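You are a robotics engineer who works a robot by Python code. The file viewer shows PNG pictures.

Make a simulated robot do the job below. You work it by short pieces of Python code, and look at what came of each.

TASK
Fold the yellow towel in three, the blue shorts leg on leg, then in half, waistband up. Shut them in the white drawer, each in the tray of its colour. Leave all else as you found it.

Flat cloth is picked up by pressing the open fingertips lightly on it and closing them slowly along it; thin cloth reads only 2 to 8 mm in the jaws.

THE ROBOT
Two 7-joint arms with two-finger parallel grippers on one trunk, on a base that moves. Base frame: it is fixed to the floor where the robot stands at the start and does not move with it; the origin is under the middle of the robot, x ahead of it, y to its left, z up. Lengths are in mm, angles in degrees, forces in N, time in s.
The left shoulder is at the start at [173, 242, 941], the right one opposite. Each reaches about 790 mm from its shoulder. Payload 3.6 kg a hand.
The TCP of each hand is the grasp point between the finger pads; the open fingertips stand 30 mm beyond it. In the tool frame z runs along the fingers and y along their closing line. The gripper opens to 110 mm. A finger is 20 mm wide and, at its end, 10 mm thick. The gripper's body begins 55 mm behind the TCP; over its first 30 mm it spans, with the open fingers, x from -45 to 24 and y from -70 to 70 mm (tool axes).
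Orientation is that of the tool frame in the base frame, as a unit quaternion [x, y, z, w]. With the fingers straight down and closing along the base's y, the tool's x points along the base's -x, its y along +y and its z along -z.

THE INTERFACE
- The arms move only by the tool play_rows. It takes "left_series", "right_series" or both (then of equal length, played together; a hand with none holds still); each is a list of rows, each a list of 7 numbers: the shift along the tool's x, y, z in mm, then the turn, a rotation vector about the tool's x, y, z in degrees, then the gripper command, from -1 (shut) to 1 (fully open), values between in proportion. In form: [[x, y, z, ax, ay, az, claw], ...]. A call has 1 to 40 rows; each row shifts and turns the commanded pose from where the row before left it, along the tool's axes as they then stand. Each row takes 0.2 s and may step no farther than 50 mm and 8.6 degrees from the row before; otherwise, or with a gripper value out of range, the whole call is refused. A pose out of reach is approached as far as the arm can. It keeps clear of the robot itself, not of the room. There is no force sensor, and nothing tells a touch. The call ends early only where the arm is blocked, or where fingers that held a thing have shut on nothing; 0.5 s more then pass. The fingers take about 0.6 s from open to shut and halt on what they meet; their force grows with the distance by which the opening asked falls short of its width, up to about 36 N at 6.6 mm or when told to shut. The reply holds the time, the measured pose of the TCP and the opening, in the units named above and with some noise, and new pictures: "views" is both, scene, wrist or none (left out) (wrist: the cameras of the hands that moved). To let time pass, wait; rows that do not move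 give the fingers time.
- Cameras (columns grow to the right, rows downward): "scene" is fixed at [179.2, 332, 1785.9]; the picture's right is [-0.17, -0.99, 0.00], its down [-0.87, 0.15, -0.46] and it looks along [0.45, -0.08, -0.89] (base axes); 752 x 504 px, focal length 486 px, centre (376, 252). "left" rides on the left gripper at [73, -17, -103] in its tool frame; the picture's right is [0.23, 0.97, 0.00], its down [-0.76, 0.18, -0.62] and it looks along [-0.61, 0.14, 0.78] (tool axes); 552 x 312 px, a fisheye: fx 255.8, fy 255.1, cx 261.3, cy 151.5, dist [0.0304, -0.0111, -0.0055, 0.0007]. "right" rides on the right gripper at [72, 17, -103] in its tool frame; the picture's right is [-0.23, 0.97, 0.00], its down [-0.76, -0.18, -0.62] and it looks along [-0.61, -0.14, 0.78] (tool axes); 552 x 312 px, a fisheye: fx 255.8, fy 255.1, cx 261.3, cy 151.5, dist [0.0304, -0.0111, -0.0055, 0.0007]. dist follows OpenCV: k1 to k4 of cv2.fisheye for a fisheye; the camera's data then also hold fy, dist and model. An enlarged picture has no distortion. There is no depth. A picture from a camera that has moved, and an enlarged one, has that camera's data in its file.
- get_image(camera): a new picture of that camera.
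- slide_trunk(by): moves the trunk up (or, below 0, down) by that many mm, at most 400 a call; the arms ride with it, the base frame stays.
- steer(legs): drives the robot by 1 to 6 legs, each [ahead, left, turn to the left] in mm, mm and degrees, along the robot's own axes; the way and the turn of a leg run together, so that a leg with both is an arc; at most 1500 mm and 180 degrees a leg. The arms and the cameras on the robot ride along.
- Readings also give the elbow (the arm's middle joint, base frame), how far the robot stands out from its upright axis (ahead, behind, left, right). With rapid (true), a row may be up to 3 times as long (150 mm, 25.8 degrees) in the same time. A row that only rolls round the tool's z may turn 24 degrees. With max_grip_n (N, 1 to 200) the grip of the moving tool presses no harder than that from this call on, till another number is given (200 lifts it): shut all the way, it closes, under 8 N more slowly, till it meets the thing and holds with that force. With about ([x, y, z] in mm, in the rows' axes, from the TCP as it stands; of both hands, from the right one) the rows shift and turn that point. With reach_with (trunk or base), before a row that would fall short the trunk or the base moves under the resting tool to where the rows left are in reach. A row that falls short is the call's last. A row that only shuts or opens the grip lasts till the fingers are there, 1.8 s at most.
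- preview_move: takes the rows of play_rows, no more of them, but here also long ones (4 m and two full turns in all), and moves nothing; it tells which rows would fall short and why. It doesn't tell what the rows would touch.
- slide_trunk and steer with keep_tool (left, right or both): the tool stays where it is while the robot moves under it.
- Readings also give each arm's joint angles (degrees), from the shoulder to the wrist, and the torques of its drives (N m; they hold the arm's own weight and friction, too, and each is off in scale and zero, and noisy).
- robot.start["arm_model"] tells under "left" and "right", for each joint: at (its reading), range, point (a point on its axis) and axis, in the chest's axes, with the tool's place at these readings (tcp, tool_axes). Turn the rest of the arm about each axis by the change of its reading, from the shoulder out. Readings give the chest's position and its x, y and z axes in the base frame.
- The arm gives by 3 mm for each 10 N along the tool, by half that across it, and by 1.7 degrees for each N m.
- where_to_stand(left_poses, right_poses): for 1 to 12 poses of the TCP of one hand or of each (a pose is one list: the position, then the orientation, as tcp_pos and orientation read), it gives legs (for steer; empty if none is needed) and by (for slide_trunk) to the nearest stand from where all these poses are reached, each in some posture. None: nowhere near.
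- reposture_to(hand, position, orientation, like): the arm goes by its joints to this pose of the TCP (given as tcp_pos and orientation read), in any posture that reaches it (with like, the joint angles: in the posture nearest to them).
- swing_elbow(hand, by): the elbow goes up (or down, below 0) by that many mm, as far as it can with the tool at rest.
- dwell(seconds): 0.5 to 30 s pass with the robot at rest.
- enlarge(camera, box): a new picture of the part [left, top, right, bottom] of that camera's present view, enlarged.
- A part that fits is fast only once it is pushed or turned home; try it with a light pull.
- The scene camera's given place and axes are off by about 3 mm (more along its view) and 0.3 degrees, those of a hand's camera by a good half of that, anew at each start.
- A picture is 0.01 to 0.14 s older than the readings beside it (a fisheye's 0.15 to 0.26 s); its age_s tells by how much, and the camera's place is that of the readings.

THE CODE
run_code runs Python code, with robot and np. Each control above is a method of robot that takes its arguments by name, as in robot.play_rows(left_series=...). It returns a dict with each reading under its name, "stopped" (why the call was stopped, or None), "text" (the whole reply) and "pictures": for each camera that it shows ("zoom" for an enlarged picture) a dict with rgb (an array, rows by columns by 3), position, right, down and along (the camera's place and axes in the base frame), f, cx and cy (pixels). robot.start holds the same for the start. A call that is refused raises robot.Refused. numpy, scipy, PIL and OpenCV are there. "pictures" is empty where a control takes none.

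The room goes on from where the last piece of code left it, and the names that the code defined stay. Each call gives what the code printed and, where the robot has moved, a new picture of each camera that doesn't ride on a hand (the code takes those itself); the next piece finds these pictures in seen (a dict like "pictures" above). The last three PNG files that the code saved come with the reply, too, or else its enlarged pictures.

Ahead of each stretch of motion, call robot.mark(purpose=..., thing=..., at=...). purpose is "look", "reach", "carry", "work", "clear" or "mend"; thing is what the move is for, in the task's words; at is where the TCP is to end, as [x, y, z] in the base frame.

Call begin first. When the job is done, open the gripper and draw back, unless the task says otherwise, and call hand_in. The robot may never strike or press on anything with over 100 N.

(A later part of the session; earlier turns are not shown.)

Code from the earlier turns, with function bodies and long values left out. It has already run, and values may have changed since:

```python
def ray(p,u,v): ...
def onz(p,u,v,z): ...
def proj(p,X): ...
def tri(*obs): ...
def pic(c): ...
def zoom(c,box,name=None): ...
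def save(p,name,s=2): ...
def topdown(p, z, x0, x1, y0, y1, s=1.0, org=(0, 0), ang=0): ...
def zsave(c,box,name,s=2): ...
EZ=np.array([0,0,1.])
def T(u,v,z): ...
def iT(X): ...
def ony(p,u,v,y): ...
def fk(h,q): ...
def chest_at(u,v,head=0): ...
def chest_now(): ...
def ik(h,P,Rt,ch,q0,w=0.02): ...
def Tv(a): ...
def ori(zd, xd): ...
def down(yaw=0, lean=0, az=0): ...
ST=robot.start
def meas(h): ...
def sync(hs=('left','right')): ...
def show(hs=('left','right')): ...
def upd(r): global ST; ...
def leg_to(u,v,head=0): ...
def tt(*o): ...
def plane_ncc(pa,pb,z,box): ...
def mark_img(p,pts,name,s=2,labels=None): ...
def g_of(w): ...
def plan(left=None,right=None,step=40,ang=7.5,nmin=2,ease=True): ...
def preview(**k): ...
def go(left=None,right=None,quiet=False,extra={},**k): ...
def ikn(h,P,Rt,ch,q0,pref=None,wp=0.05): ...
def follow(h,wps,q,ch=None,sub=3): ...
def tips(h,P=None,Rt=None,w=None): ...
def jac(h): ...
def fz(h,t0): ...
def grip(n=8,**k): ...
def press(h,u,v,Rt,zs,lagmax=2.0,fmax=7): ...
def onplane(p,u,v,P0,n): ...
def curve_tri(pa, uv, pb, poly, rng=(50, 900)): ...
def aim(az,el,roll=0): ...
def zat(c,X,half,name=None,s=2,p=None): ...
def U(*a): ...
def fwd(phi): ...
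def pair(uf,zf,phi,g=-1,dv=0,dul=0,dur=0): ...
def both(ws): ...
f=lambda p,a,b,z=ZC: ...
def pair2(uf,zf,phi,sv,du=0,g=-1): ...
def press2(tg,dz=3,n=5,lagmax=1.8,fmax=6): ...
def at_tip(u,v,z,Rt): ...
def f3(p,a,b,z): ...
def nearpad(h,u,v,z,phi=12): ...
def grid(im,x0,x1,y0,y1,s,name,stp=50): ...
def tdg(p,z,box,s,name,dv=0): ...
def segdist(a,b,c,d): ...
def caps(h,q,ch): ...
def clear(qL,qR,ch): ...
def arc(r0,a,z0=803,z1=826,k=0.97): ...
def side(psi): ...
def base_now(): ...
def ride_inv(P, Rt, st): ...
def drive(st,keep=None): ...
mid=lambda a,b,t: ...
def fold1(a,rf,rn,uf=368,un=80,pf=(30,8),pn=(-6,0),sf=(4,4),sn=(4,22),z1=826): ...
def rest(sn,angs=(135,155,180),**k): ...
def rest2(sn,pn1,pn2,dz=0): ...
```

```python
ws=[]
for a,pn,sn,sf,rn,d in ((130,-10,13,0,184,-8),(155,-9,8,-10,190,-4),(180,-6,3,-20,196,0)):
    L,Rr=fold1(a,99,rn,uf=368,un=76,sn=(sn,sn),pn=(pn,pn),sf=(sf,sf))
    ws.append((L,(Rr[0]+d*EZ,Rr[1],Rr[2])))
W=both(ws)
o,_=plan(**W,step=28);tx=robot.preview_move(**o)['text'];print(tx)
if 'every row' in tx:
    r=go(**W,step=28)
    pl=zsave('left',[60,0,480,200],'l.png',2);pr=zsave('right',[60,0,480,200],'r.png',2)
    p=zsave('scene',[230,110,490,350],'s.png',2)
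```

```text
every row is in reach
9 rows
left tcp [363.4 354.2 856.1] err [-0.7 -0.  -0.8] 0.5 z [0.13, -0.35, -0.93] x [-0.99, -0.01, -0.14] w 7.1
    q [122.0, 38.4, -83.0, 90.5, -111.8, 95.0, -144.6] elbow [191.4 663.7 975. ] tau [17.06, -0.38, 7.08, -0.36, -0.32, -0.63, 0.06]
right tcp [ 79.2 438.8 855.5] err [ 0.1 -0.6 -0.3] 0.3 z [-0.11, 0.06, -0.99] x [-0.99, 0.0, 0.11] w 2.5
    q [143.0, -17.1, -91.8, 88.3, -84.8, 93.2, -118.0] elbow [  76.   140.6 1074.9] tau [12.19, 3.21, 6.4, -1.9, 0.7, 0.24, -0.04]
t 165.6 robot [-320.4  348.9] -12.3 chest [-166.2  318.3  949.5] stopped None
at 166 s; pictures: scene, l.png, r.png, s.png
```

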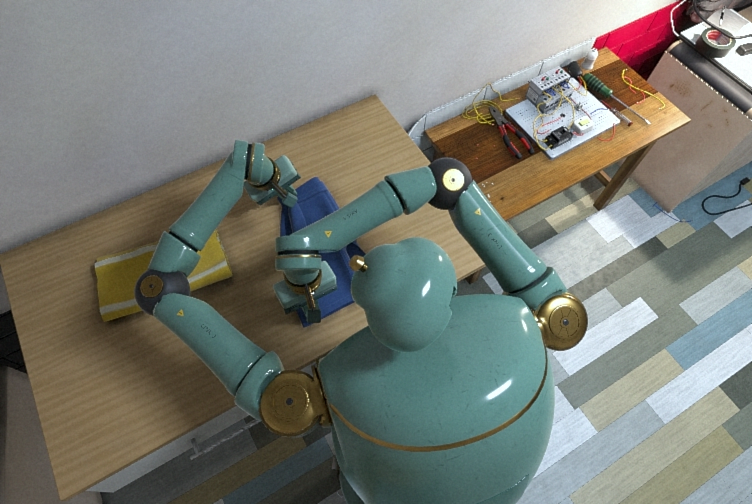

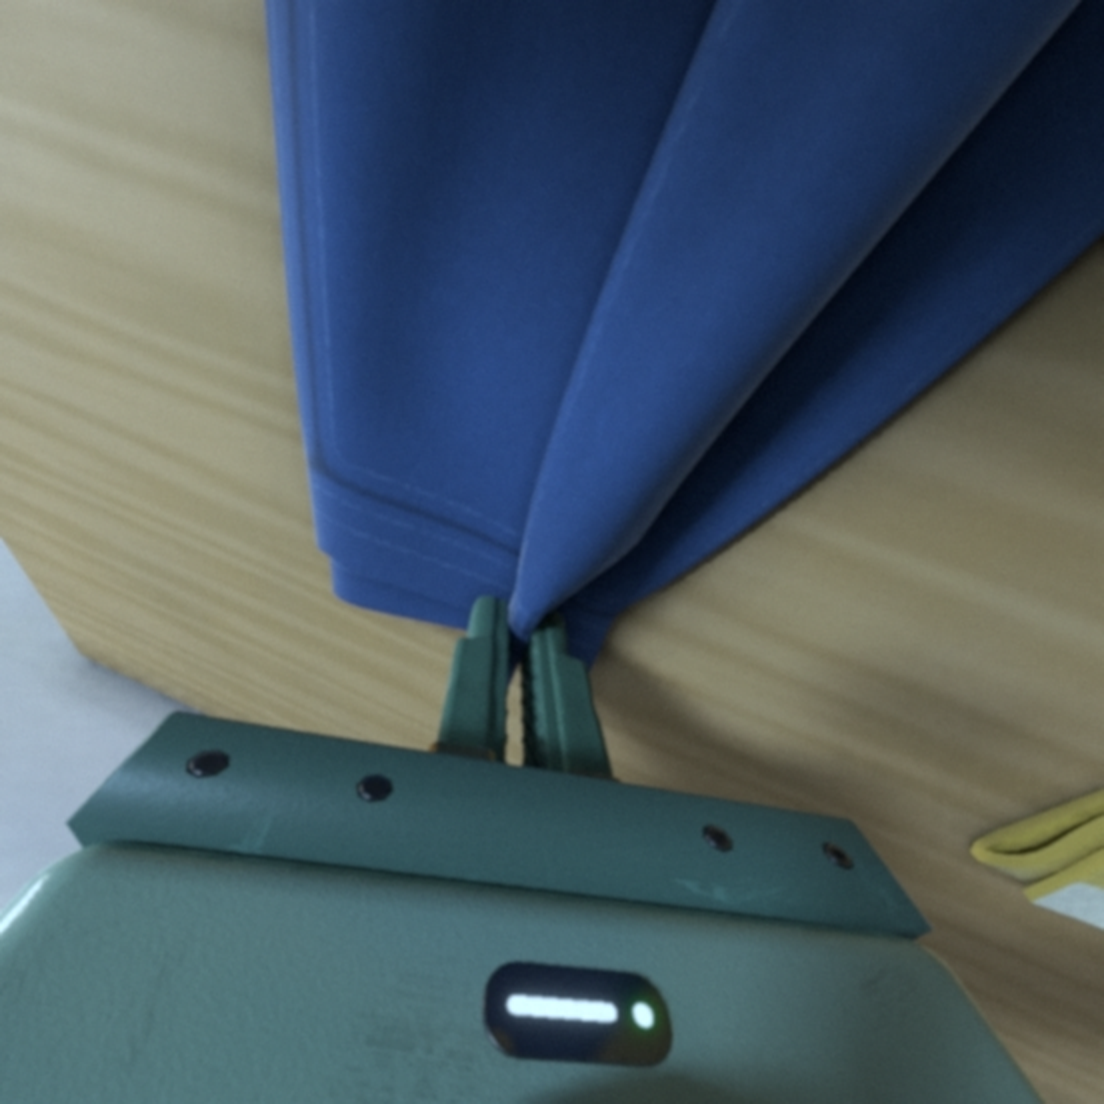

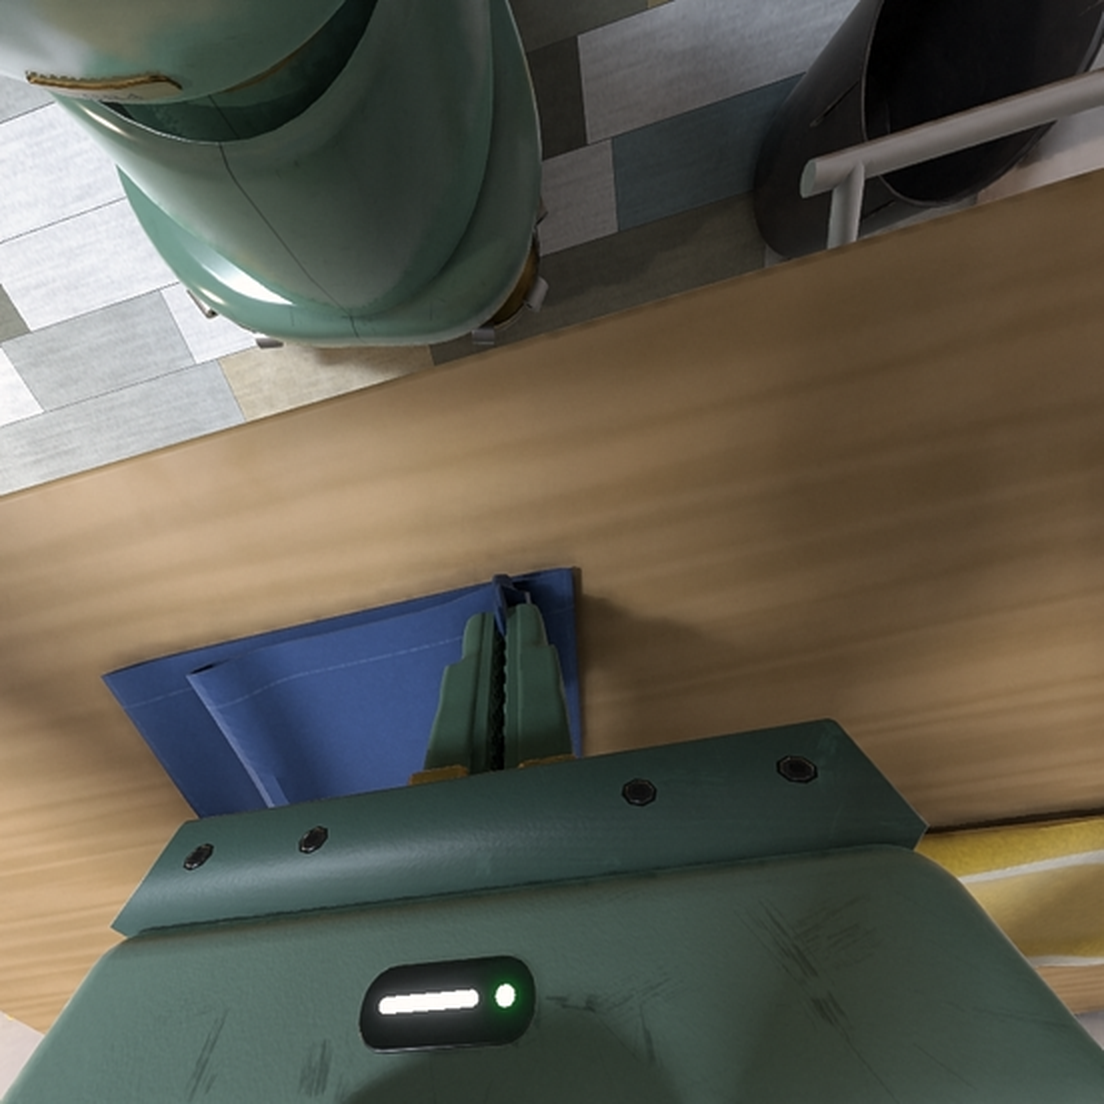

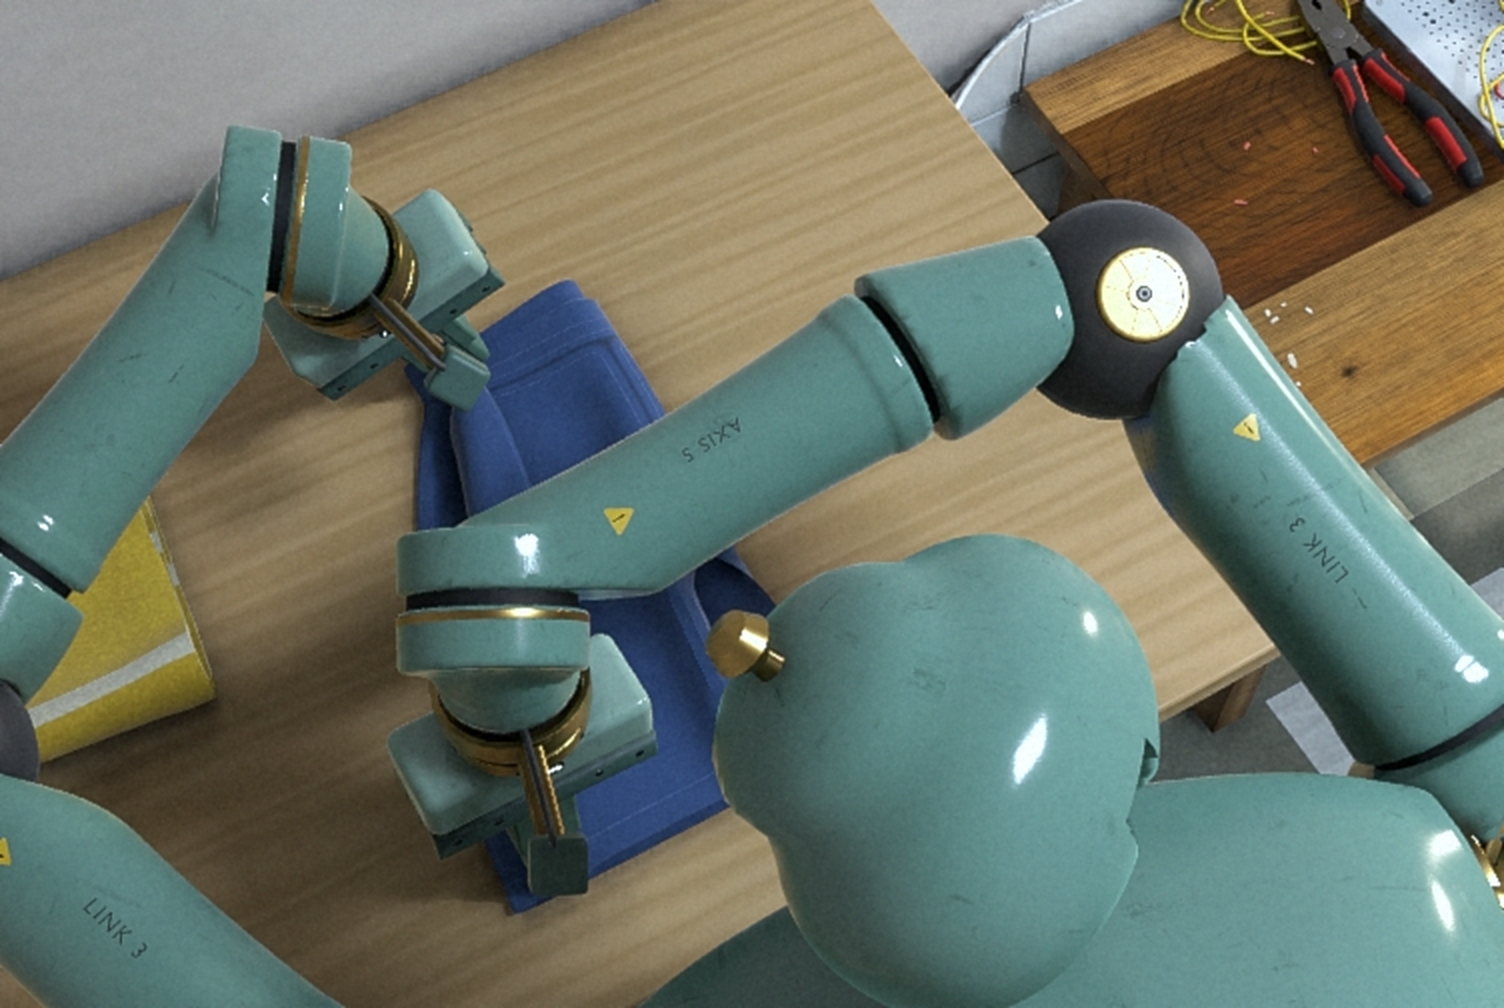

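```python
print('lower inner',f(pr,104,675),'flap inner',f(pr,188,673),f(pr,272,805),'lower outer',f(pr,578,568),'flap',f(pr,497,577,825))
pr2=zsave('right',[130,90,290,170],'r.png',2)
p2=zsave('scene',[300,170,400,270],'s.png',2)
pl2=zsave('left',[150,0,380,160],'l.png',2)
```

```text
lower inner [ 62.4 274.8] flap inner [ 70.  307.5] [145.5 302.3] lower outer [ 66.8 469.3] flap [ 57.2 440.8]
at 166 s; pictures: r.png, s.png, l.png
```

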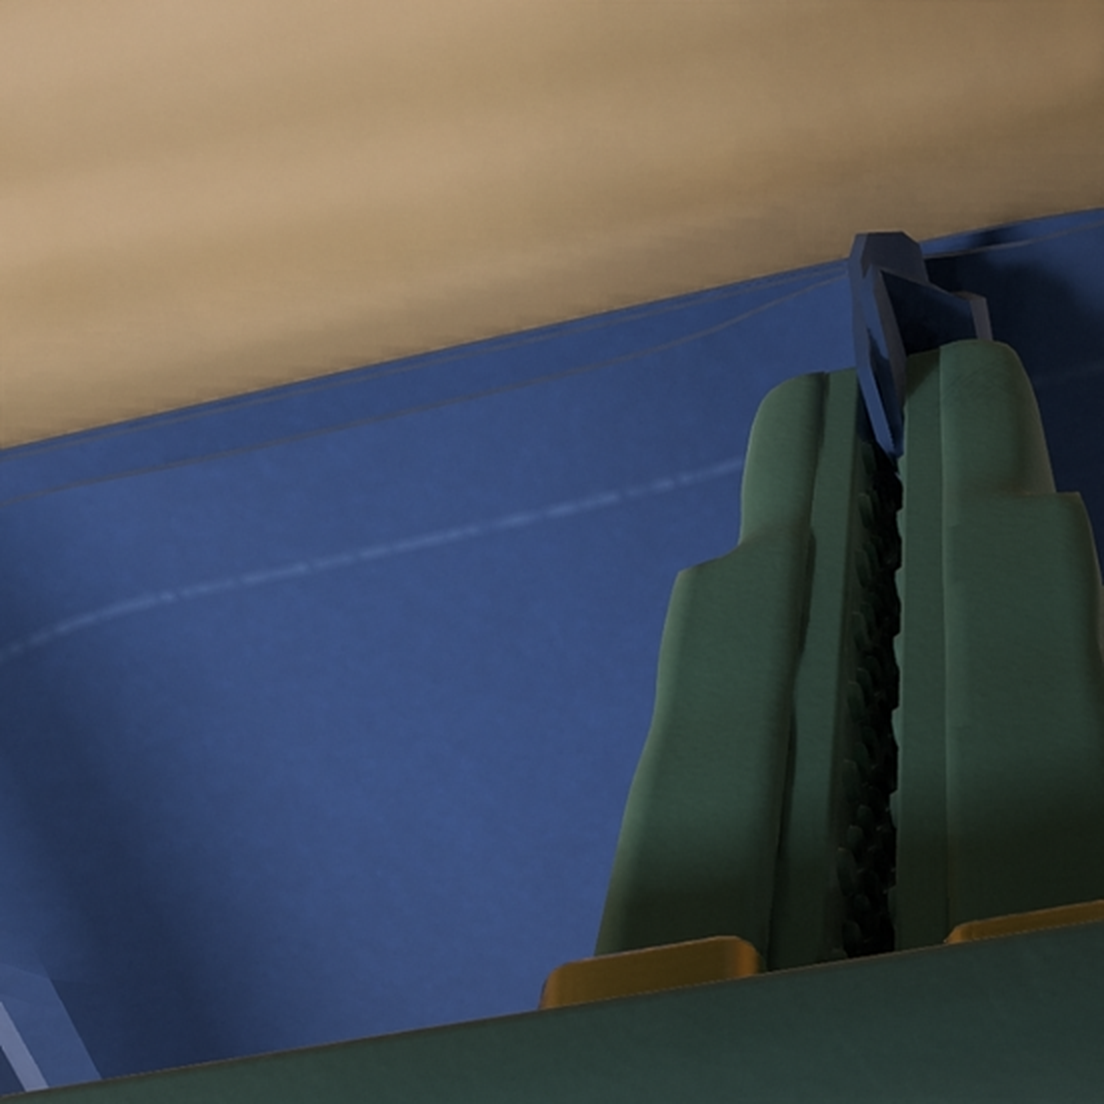

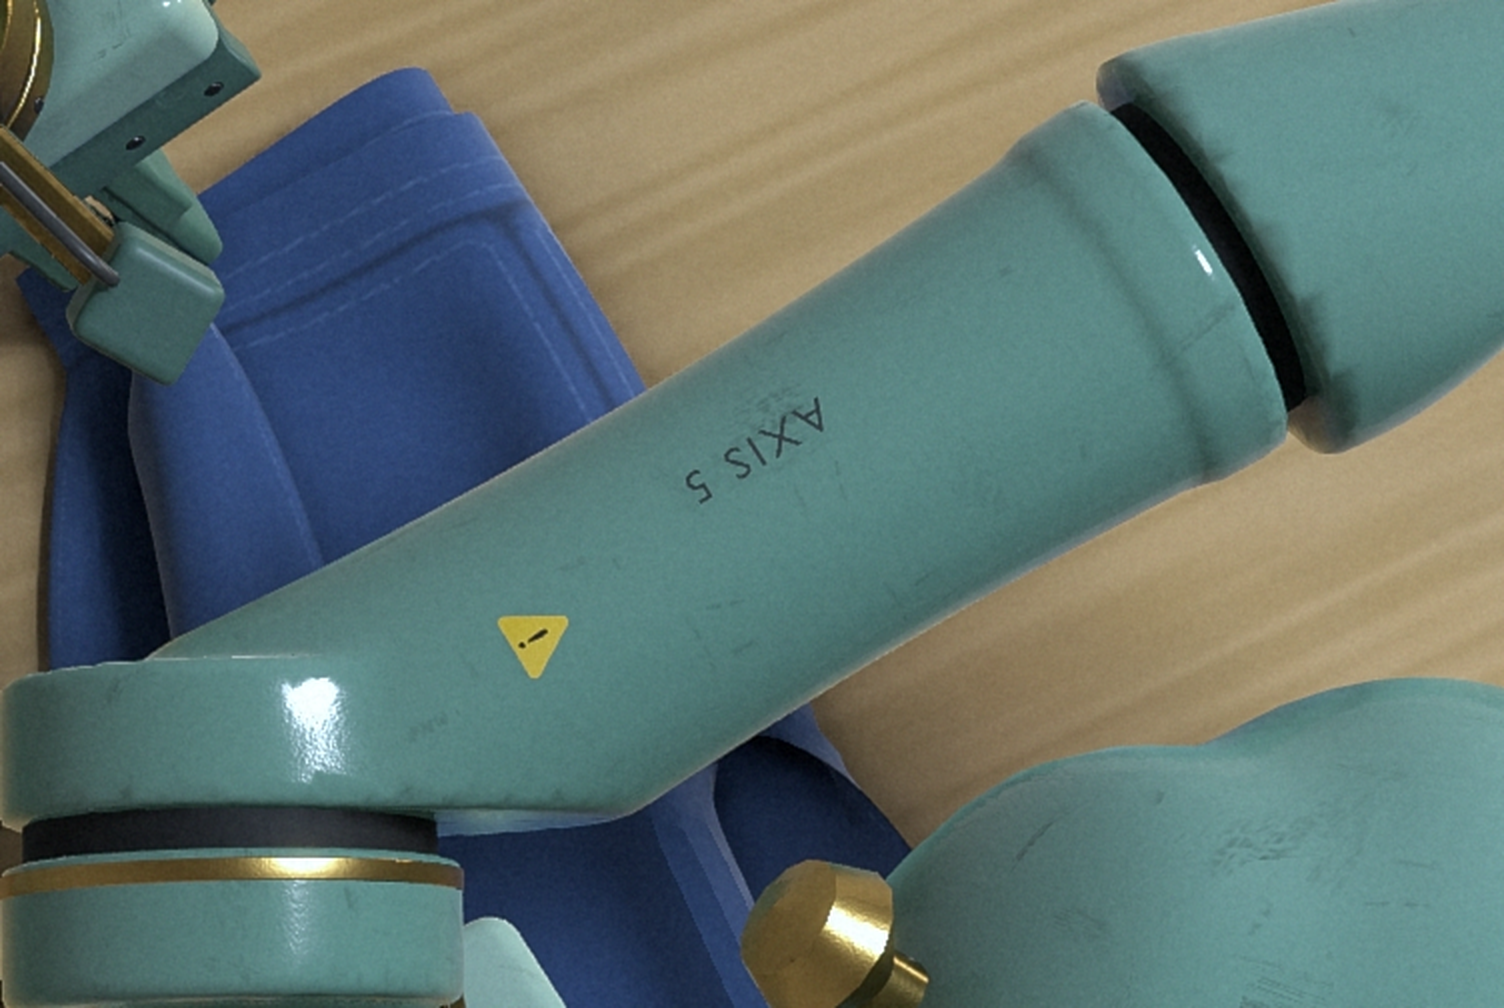

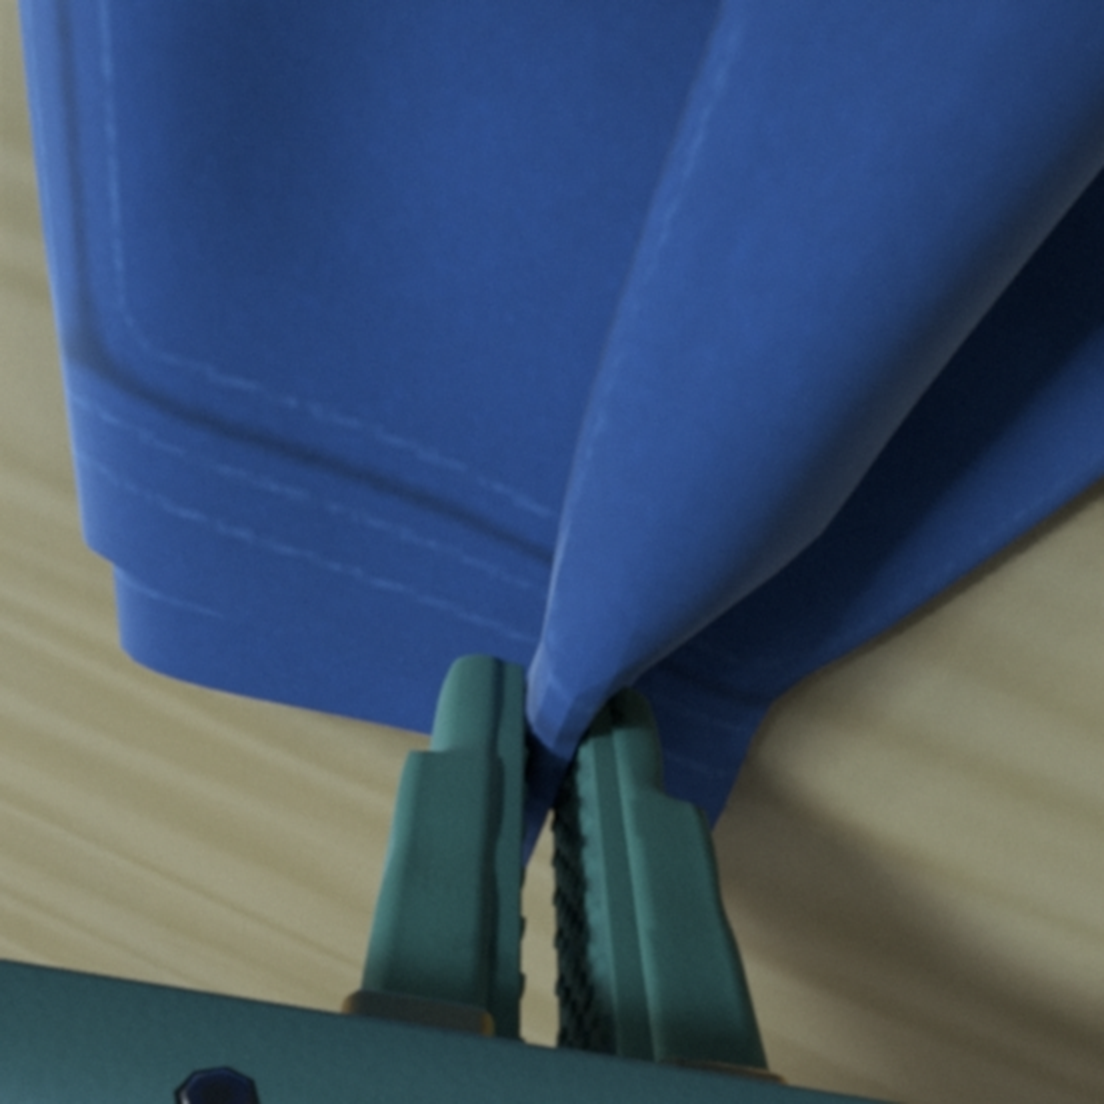

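```python
pr3=zsave('right',[90,130,170,210],'r.png',2)
pl3=zsave('left',[60,0,400,80],'l.png',2)
p3=zsave('scene',[335,225,375,265],'s.png',2)
```

```text
at 166 s; pictures: r.png, l.png, s.png
```

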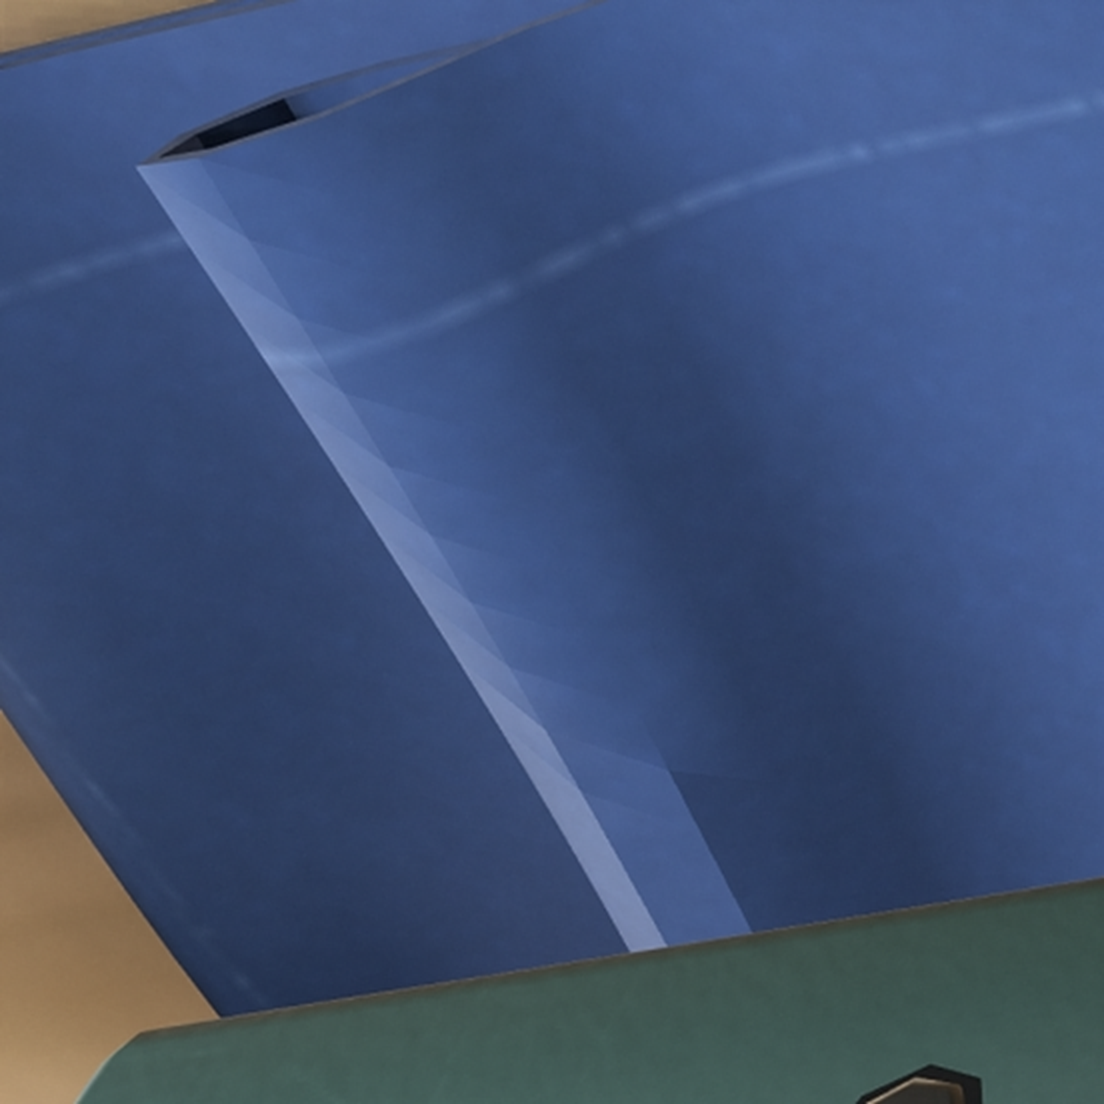

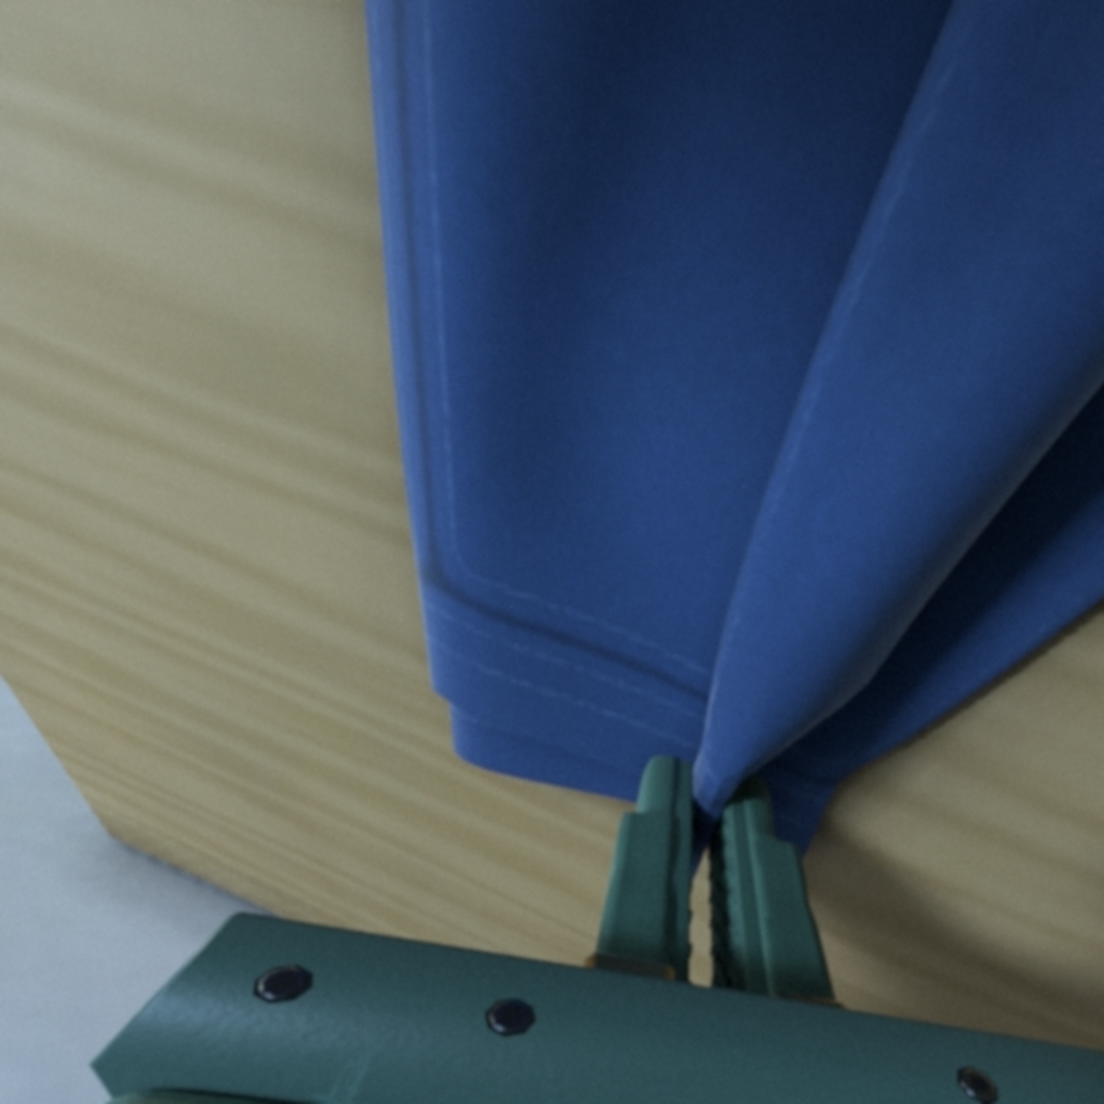

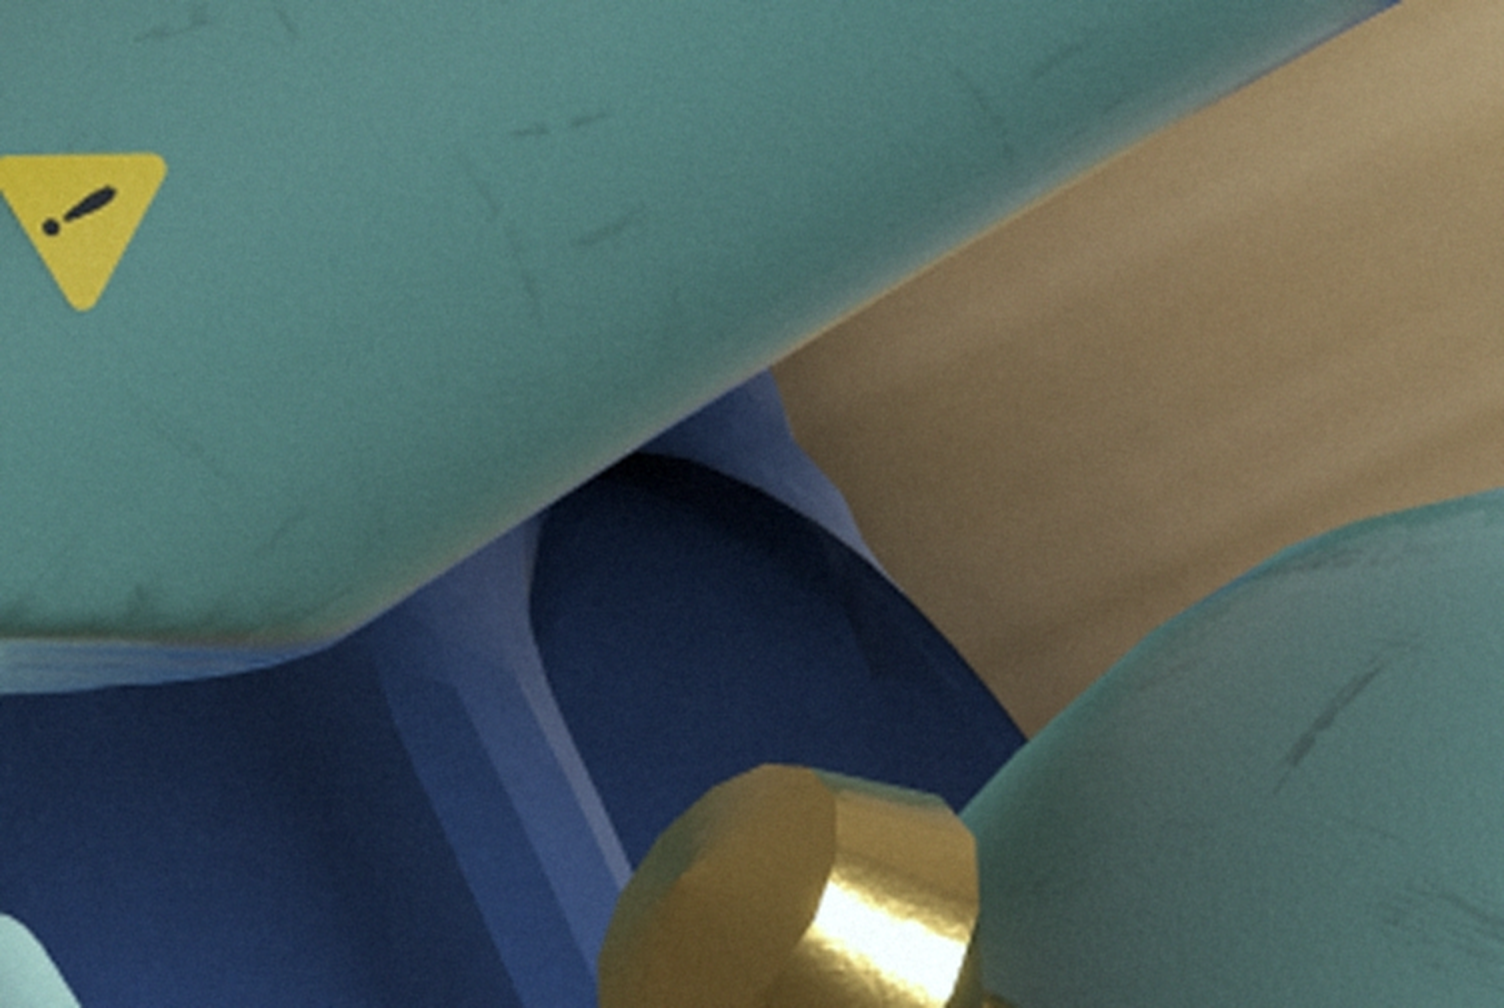

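```python
def pair(l,rr,gl=-1,gr=-1):
    # l,rr = (u,v,z,fwd,side) of the tips
    o=[]
    for (u,v,z,p_,s_),g in ((l,gl),(rr,gr)):
        Rt=fwd(p_)*side(s_)*down(0);o.append((at_tip(u,v,z,Rt),Rt,g))
    return tuple(o)
W=both([pair((368,328,866,12,-12),(76,402,895,-9,5)),pair((368,296,897,15,-4),(76,340,958,-11,8)),pair((368,254,909,19,2),(76,260,992,-9,8))])
o,_=plan(**W,step=32);tx=robot.preview_move(**o)['text'];print(tx)
if 'every row' in tx:
    robot.mark(purpose="mend",thing="blue shorts",at=[float(x) for x in W['right'][-1][0]])
    r=go(**W,step=32)
    pl=zsave('left',[60,0,480,200],'l.png',2);pr=zsave('right',[160,40,360,160],'r.png',2)
    p=zsave('scene',[230,110,490,350],'s.png',2)
```

```text
every row is in reach
9 rows
left tcp [357.8 253.2 937.2] err [-0.5  0.2 -0.1] 0.7 z [0.33, 0.02, -0.94] x [-0.94, -0.01, -0.33] w 7.1
    q [140.8, 9.2, -96.6, 69.5, -121.0, 112.1, -145.2] elbow [ 183.4  511.8 1072.2] tau [18.08, 1.52, 5.75, -1.87, -0.51, -0.36, -0.01]
right tcp [  81.4  255.3 1021.1] err [ 0.8 -0.5 -0.2] 0.4 z [-0.16, 0.14, -0.98] x [-0.99, -0.0, 0.16] w 2.5
    q [153.8, 17.4, -83.0, 98.6, -78.4, 116.9, -141.8] elbow [  17.8  -36.3 1135. ] tau [14.1, 1.13, 5.76, -3.33, 0.45, 0.37, -0.01]
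t 168.1 robot [-317.3  351.1] -12.1 chest [-166.3  318.2  949.4] stopped None
at 169 s; pictures: scene, l.png, r.png, s.png
```

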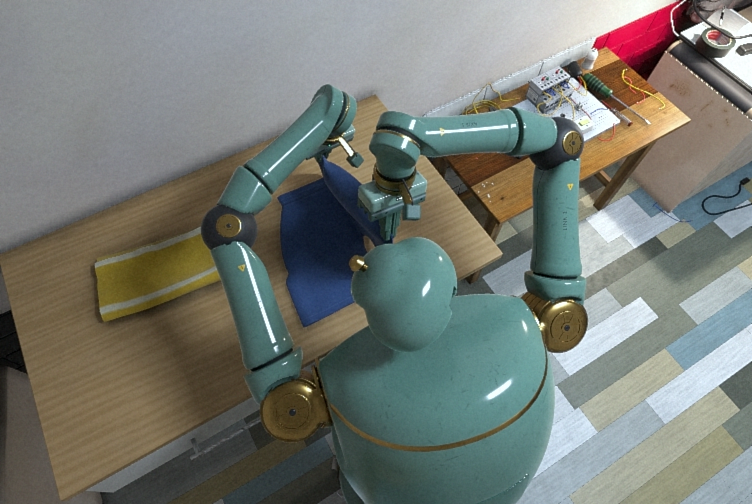

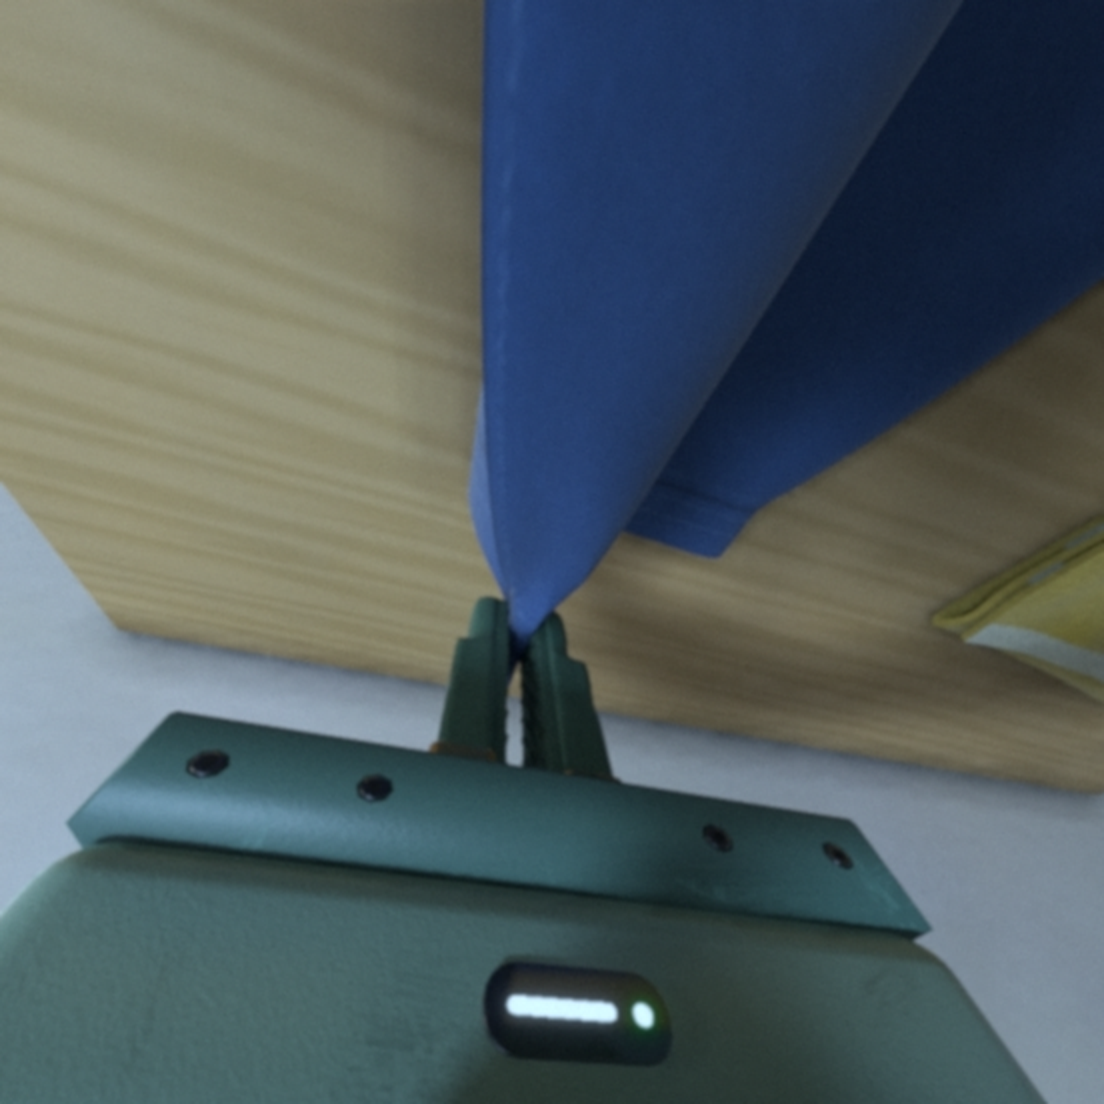

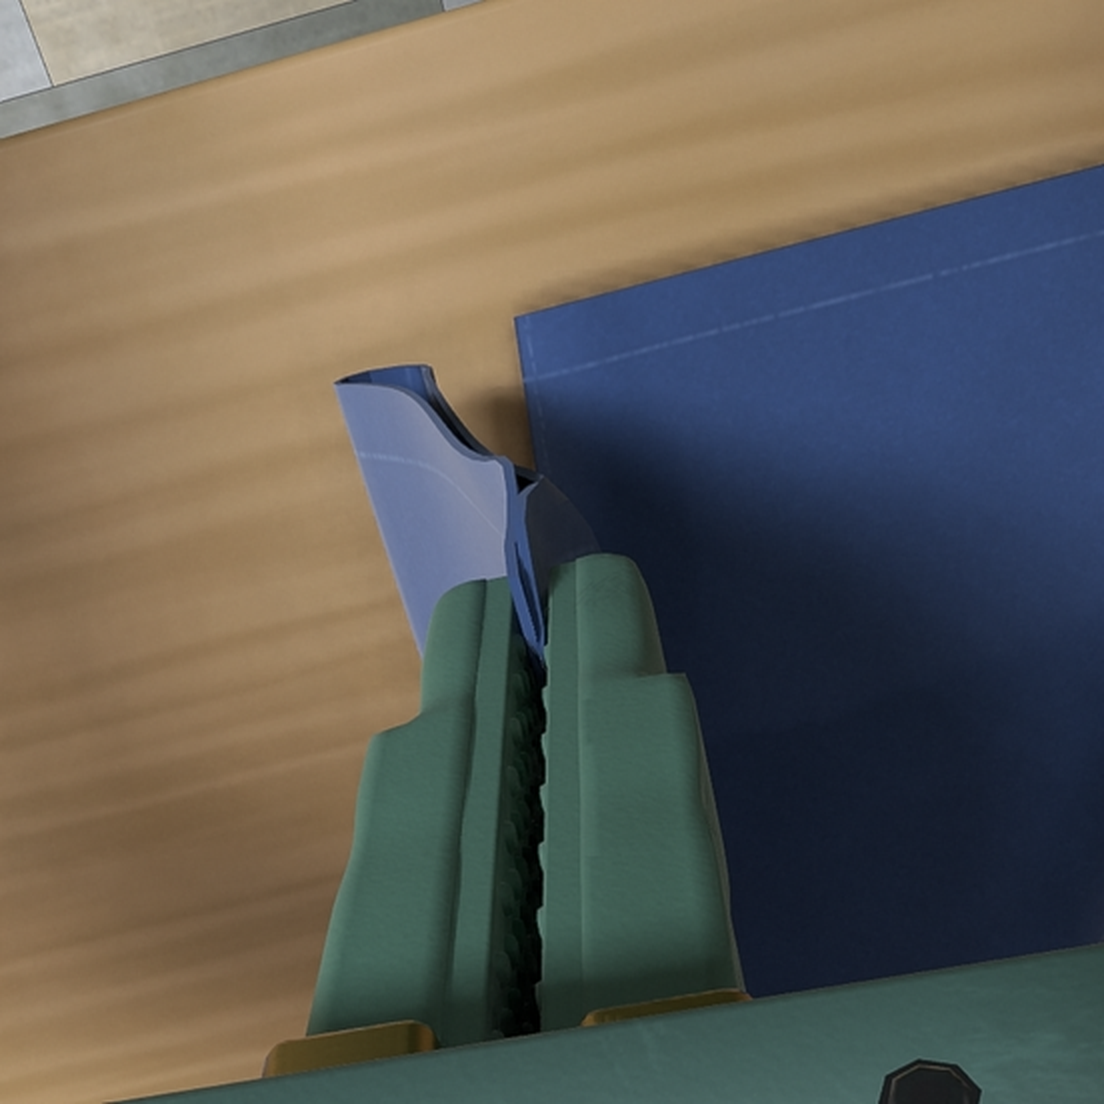

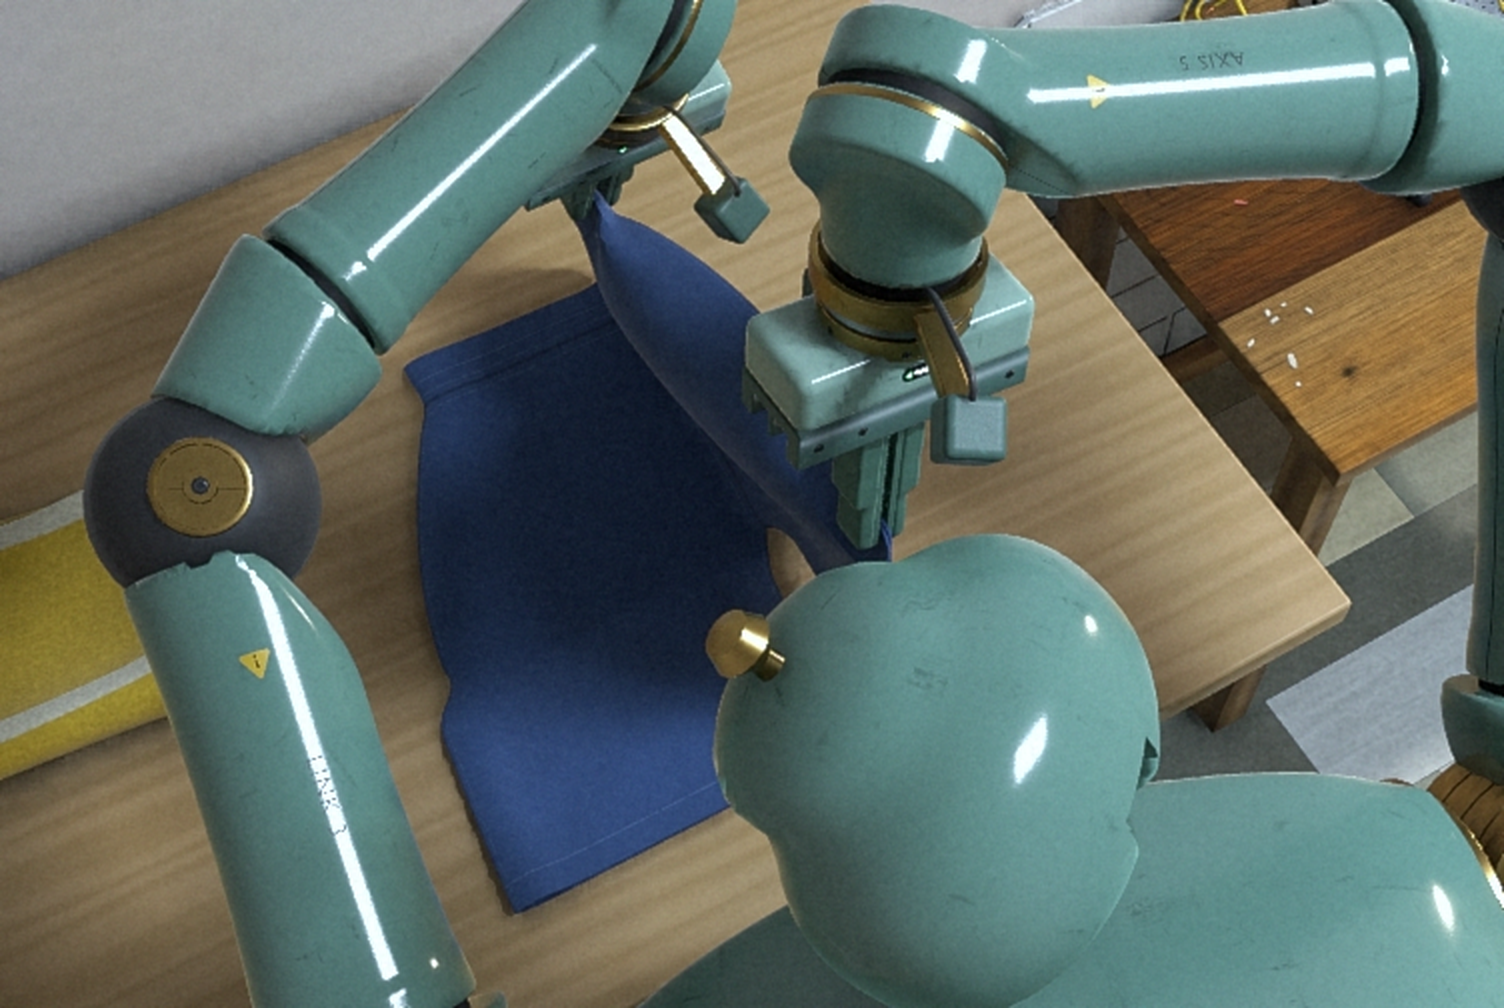

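```python
print('lower inner',f(pr,515,318))
for z in (803,820,840): print(z,f(pr,335,382,z),f(pr,430,365,z))
print(iT(np.array(pr['position'])))
pr4=zsave('right',[215,70,275,130],'r.png',2)
```

```text
lower inner [ 60.9 271.9]
803 [ 64.  224.9] [ 66.2 248.7]
820 [ 62.  226.5] [ 64.2 249.1]
840 [ 59.8 228.4] [ 61.8 249.6]
[  26.1  256.9 1136.6]
at 169 s; pictures: r.png
```

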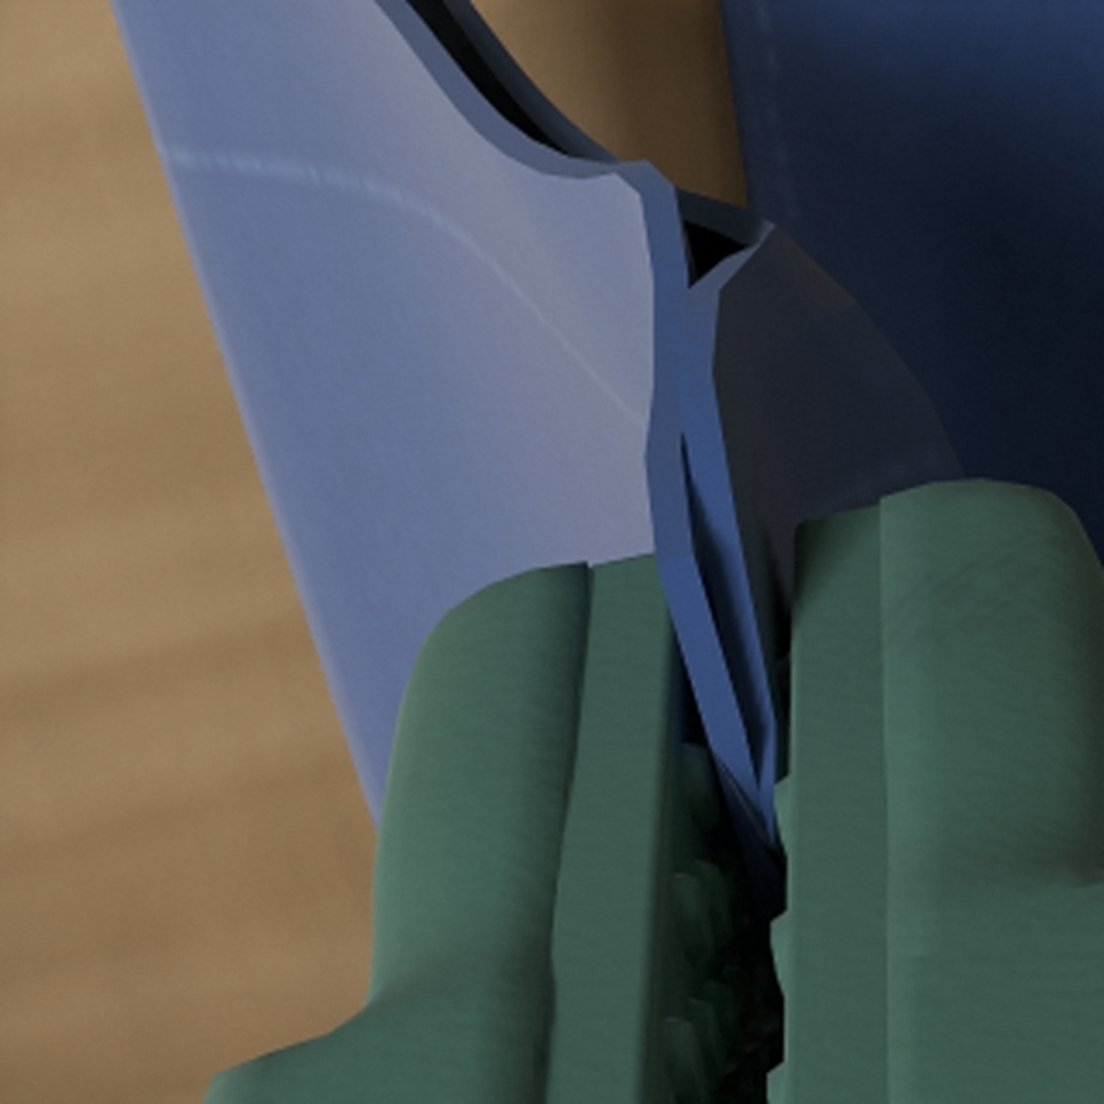

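```python
print('earlier crease',f(pl2,85,545,812),f(pl2,120,645,812),f(pl2,65,350,812),f(pl2,20,0,812),'notch',f(pl2,772,703))
W=both([pair((368,270,904,17,0),(76,294,970,-10,8)),pair((368,290,886,14,-6),(76,328,926,-9,7))])
o,_=plan(**W,step=26);tx=robot.preview_move(**o)['text'];print(tx)
if 'every row' in tx:
    robot.mark(purpose="work",thing="blue shorts",at=[float(x) for x in T(78,410,856)])
    r=go(**W,step=26)
    pl=zsave('left',[60,0,480,200],'l.png',2);pr=zsave('right',[160,60,360,180],'r.png',2)
    p=zsave('scene',[230,110,490,350],'s.png',2)
```

```text
earlier crease [377.1 252.3] [395.9 257.3] [343.8 253.7] [302.2 254.1] notch [361.5 375.6]
every row is in reach
5 rows
left tcp [360.5 293.1 915. ] err [-0.3 -0.   0.1] 0.3 z [0.24, -0.11, -0.96] x [-0.97, -0.0, -0.24] w 7.1
    q [135.0, 20.8, -90.4, 78.8, -119.3, 108.6, -144.8] elbow [ 197.6  572.7 1042. ] tau [18.17, -0.5, 6.52, -1.67, -0.27, -0.23, -0.04]
right tcp [ 80.8 323.9 955.3] err [ 0.2 -0.4 -0.1] 0.3 z [-0.16, 0.12, -0.98] x [-0.99, -0.0, 0.16] w 2.5
    q [148.4, 6.2, -84.7, 99.7, -79.2, 104.6, -128.8] elbow [  54.5   18.4 1113.1] tau [13.54, 2.58, 6.6, -2.7, 0.5, 0.28, -0.01]
t 170.1 robot [-317.3  351. ] -12.2 chest [-166.1  318.1  948.5] stopped None
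at 170 s; pictures: scene, l.png, r.png, s.png
```

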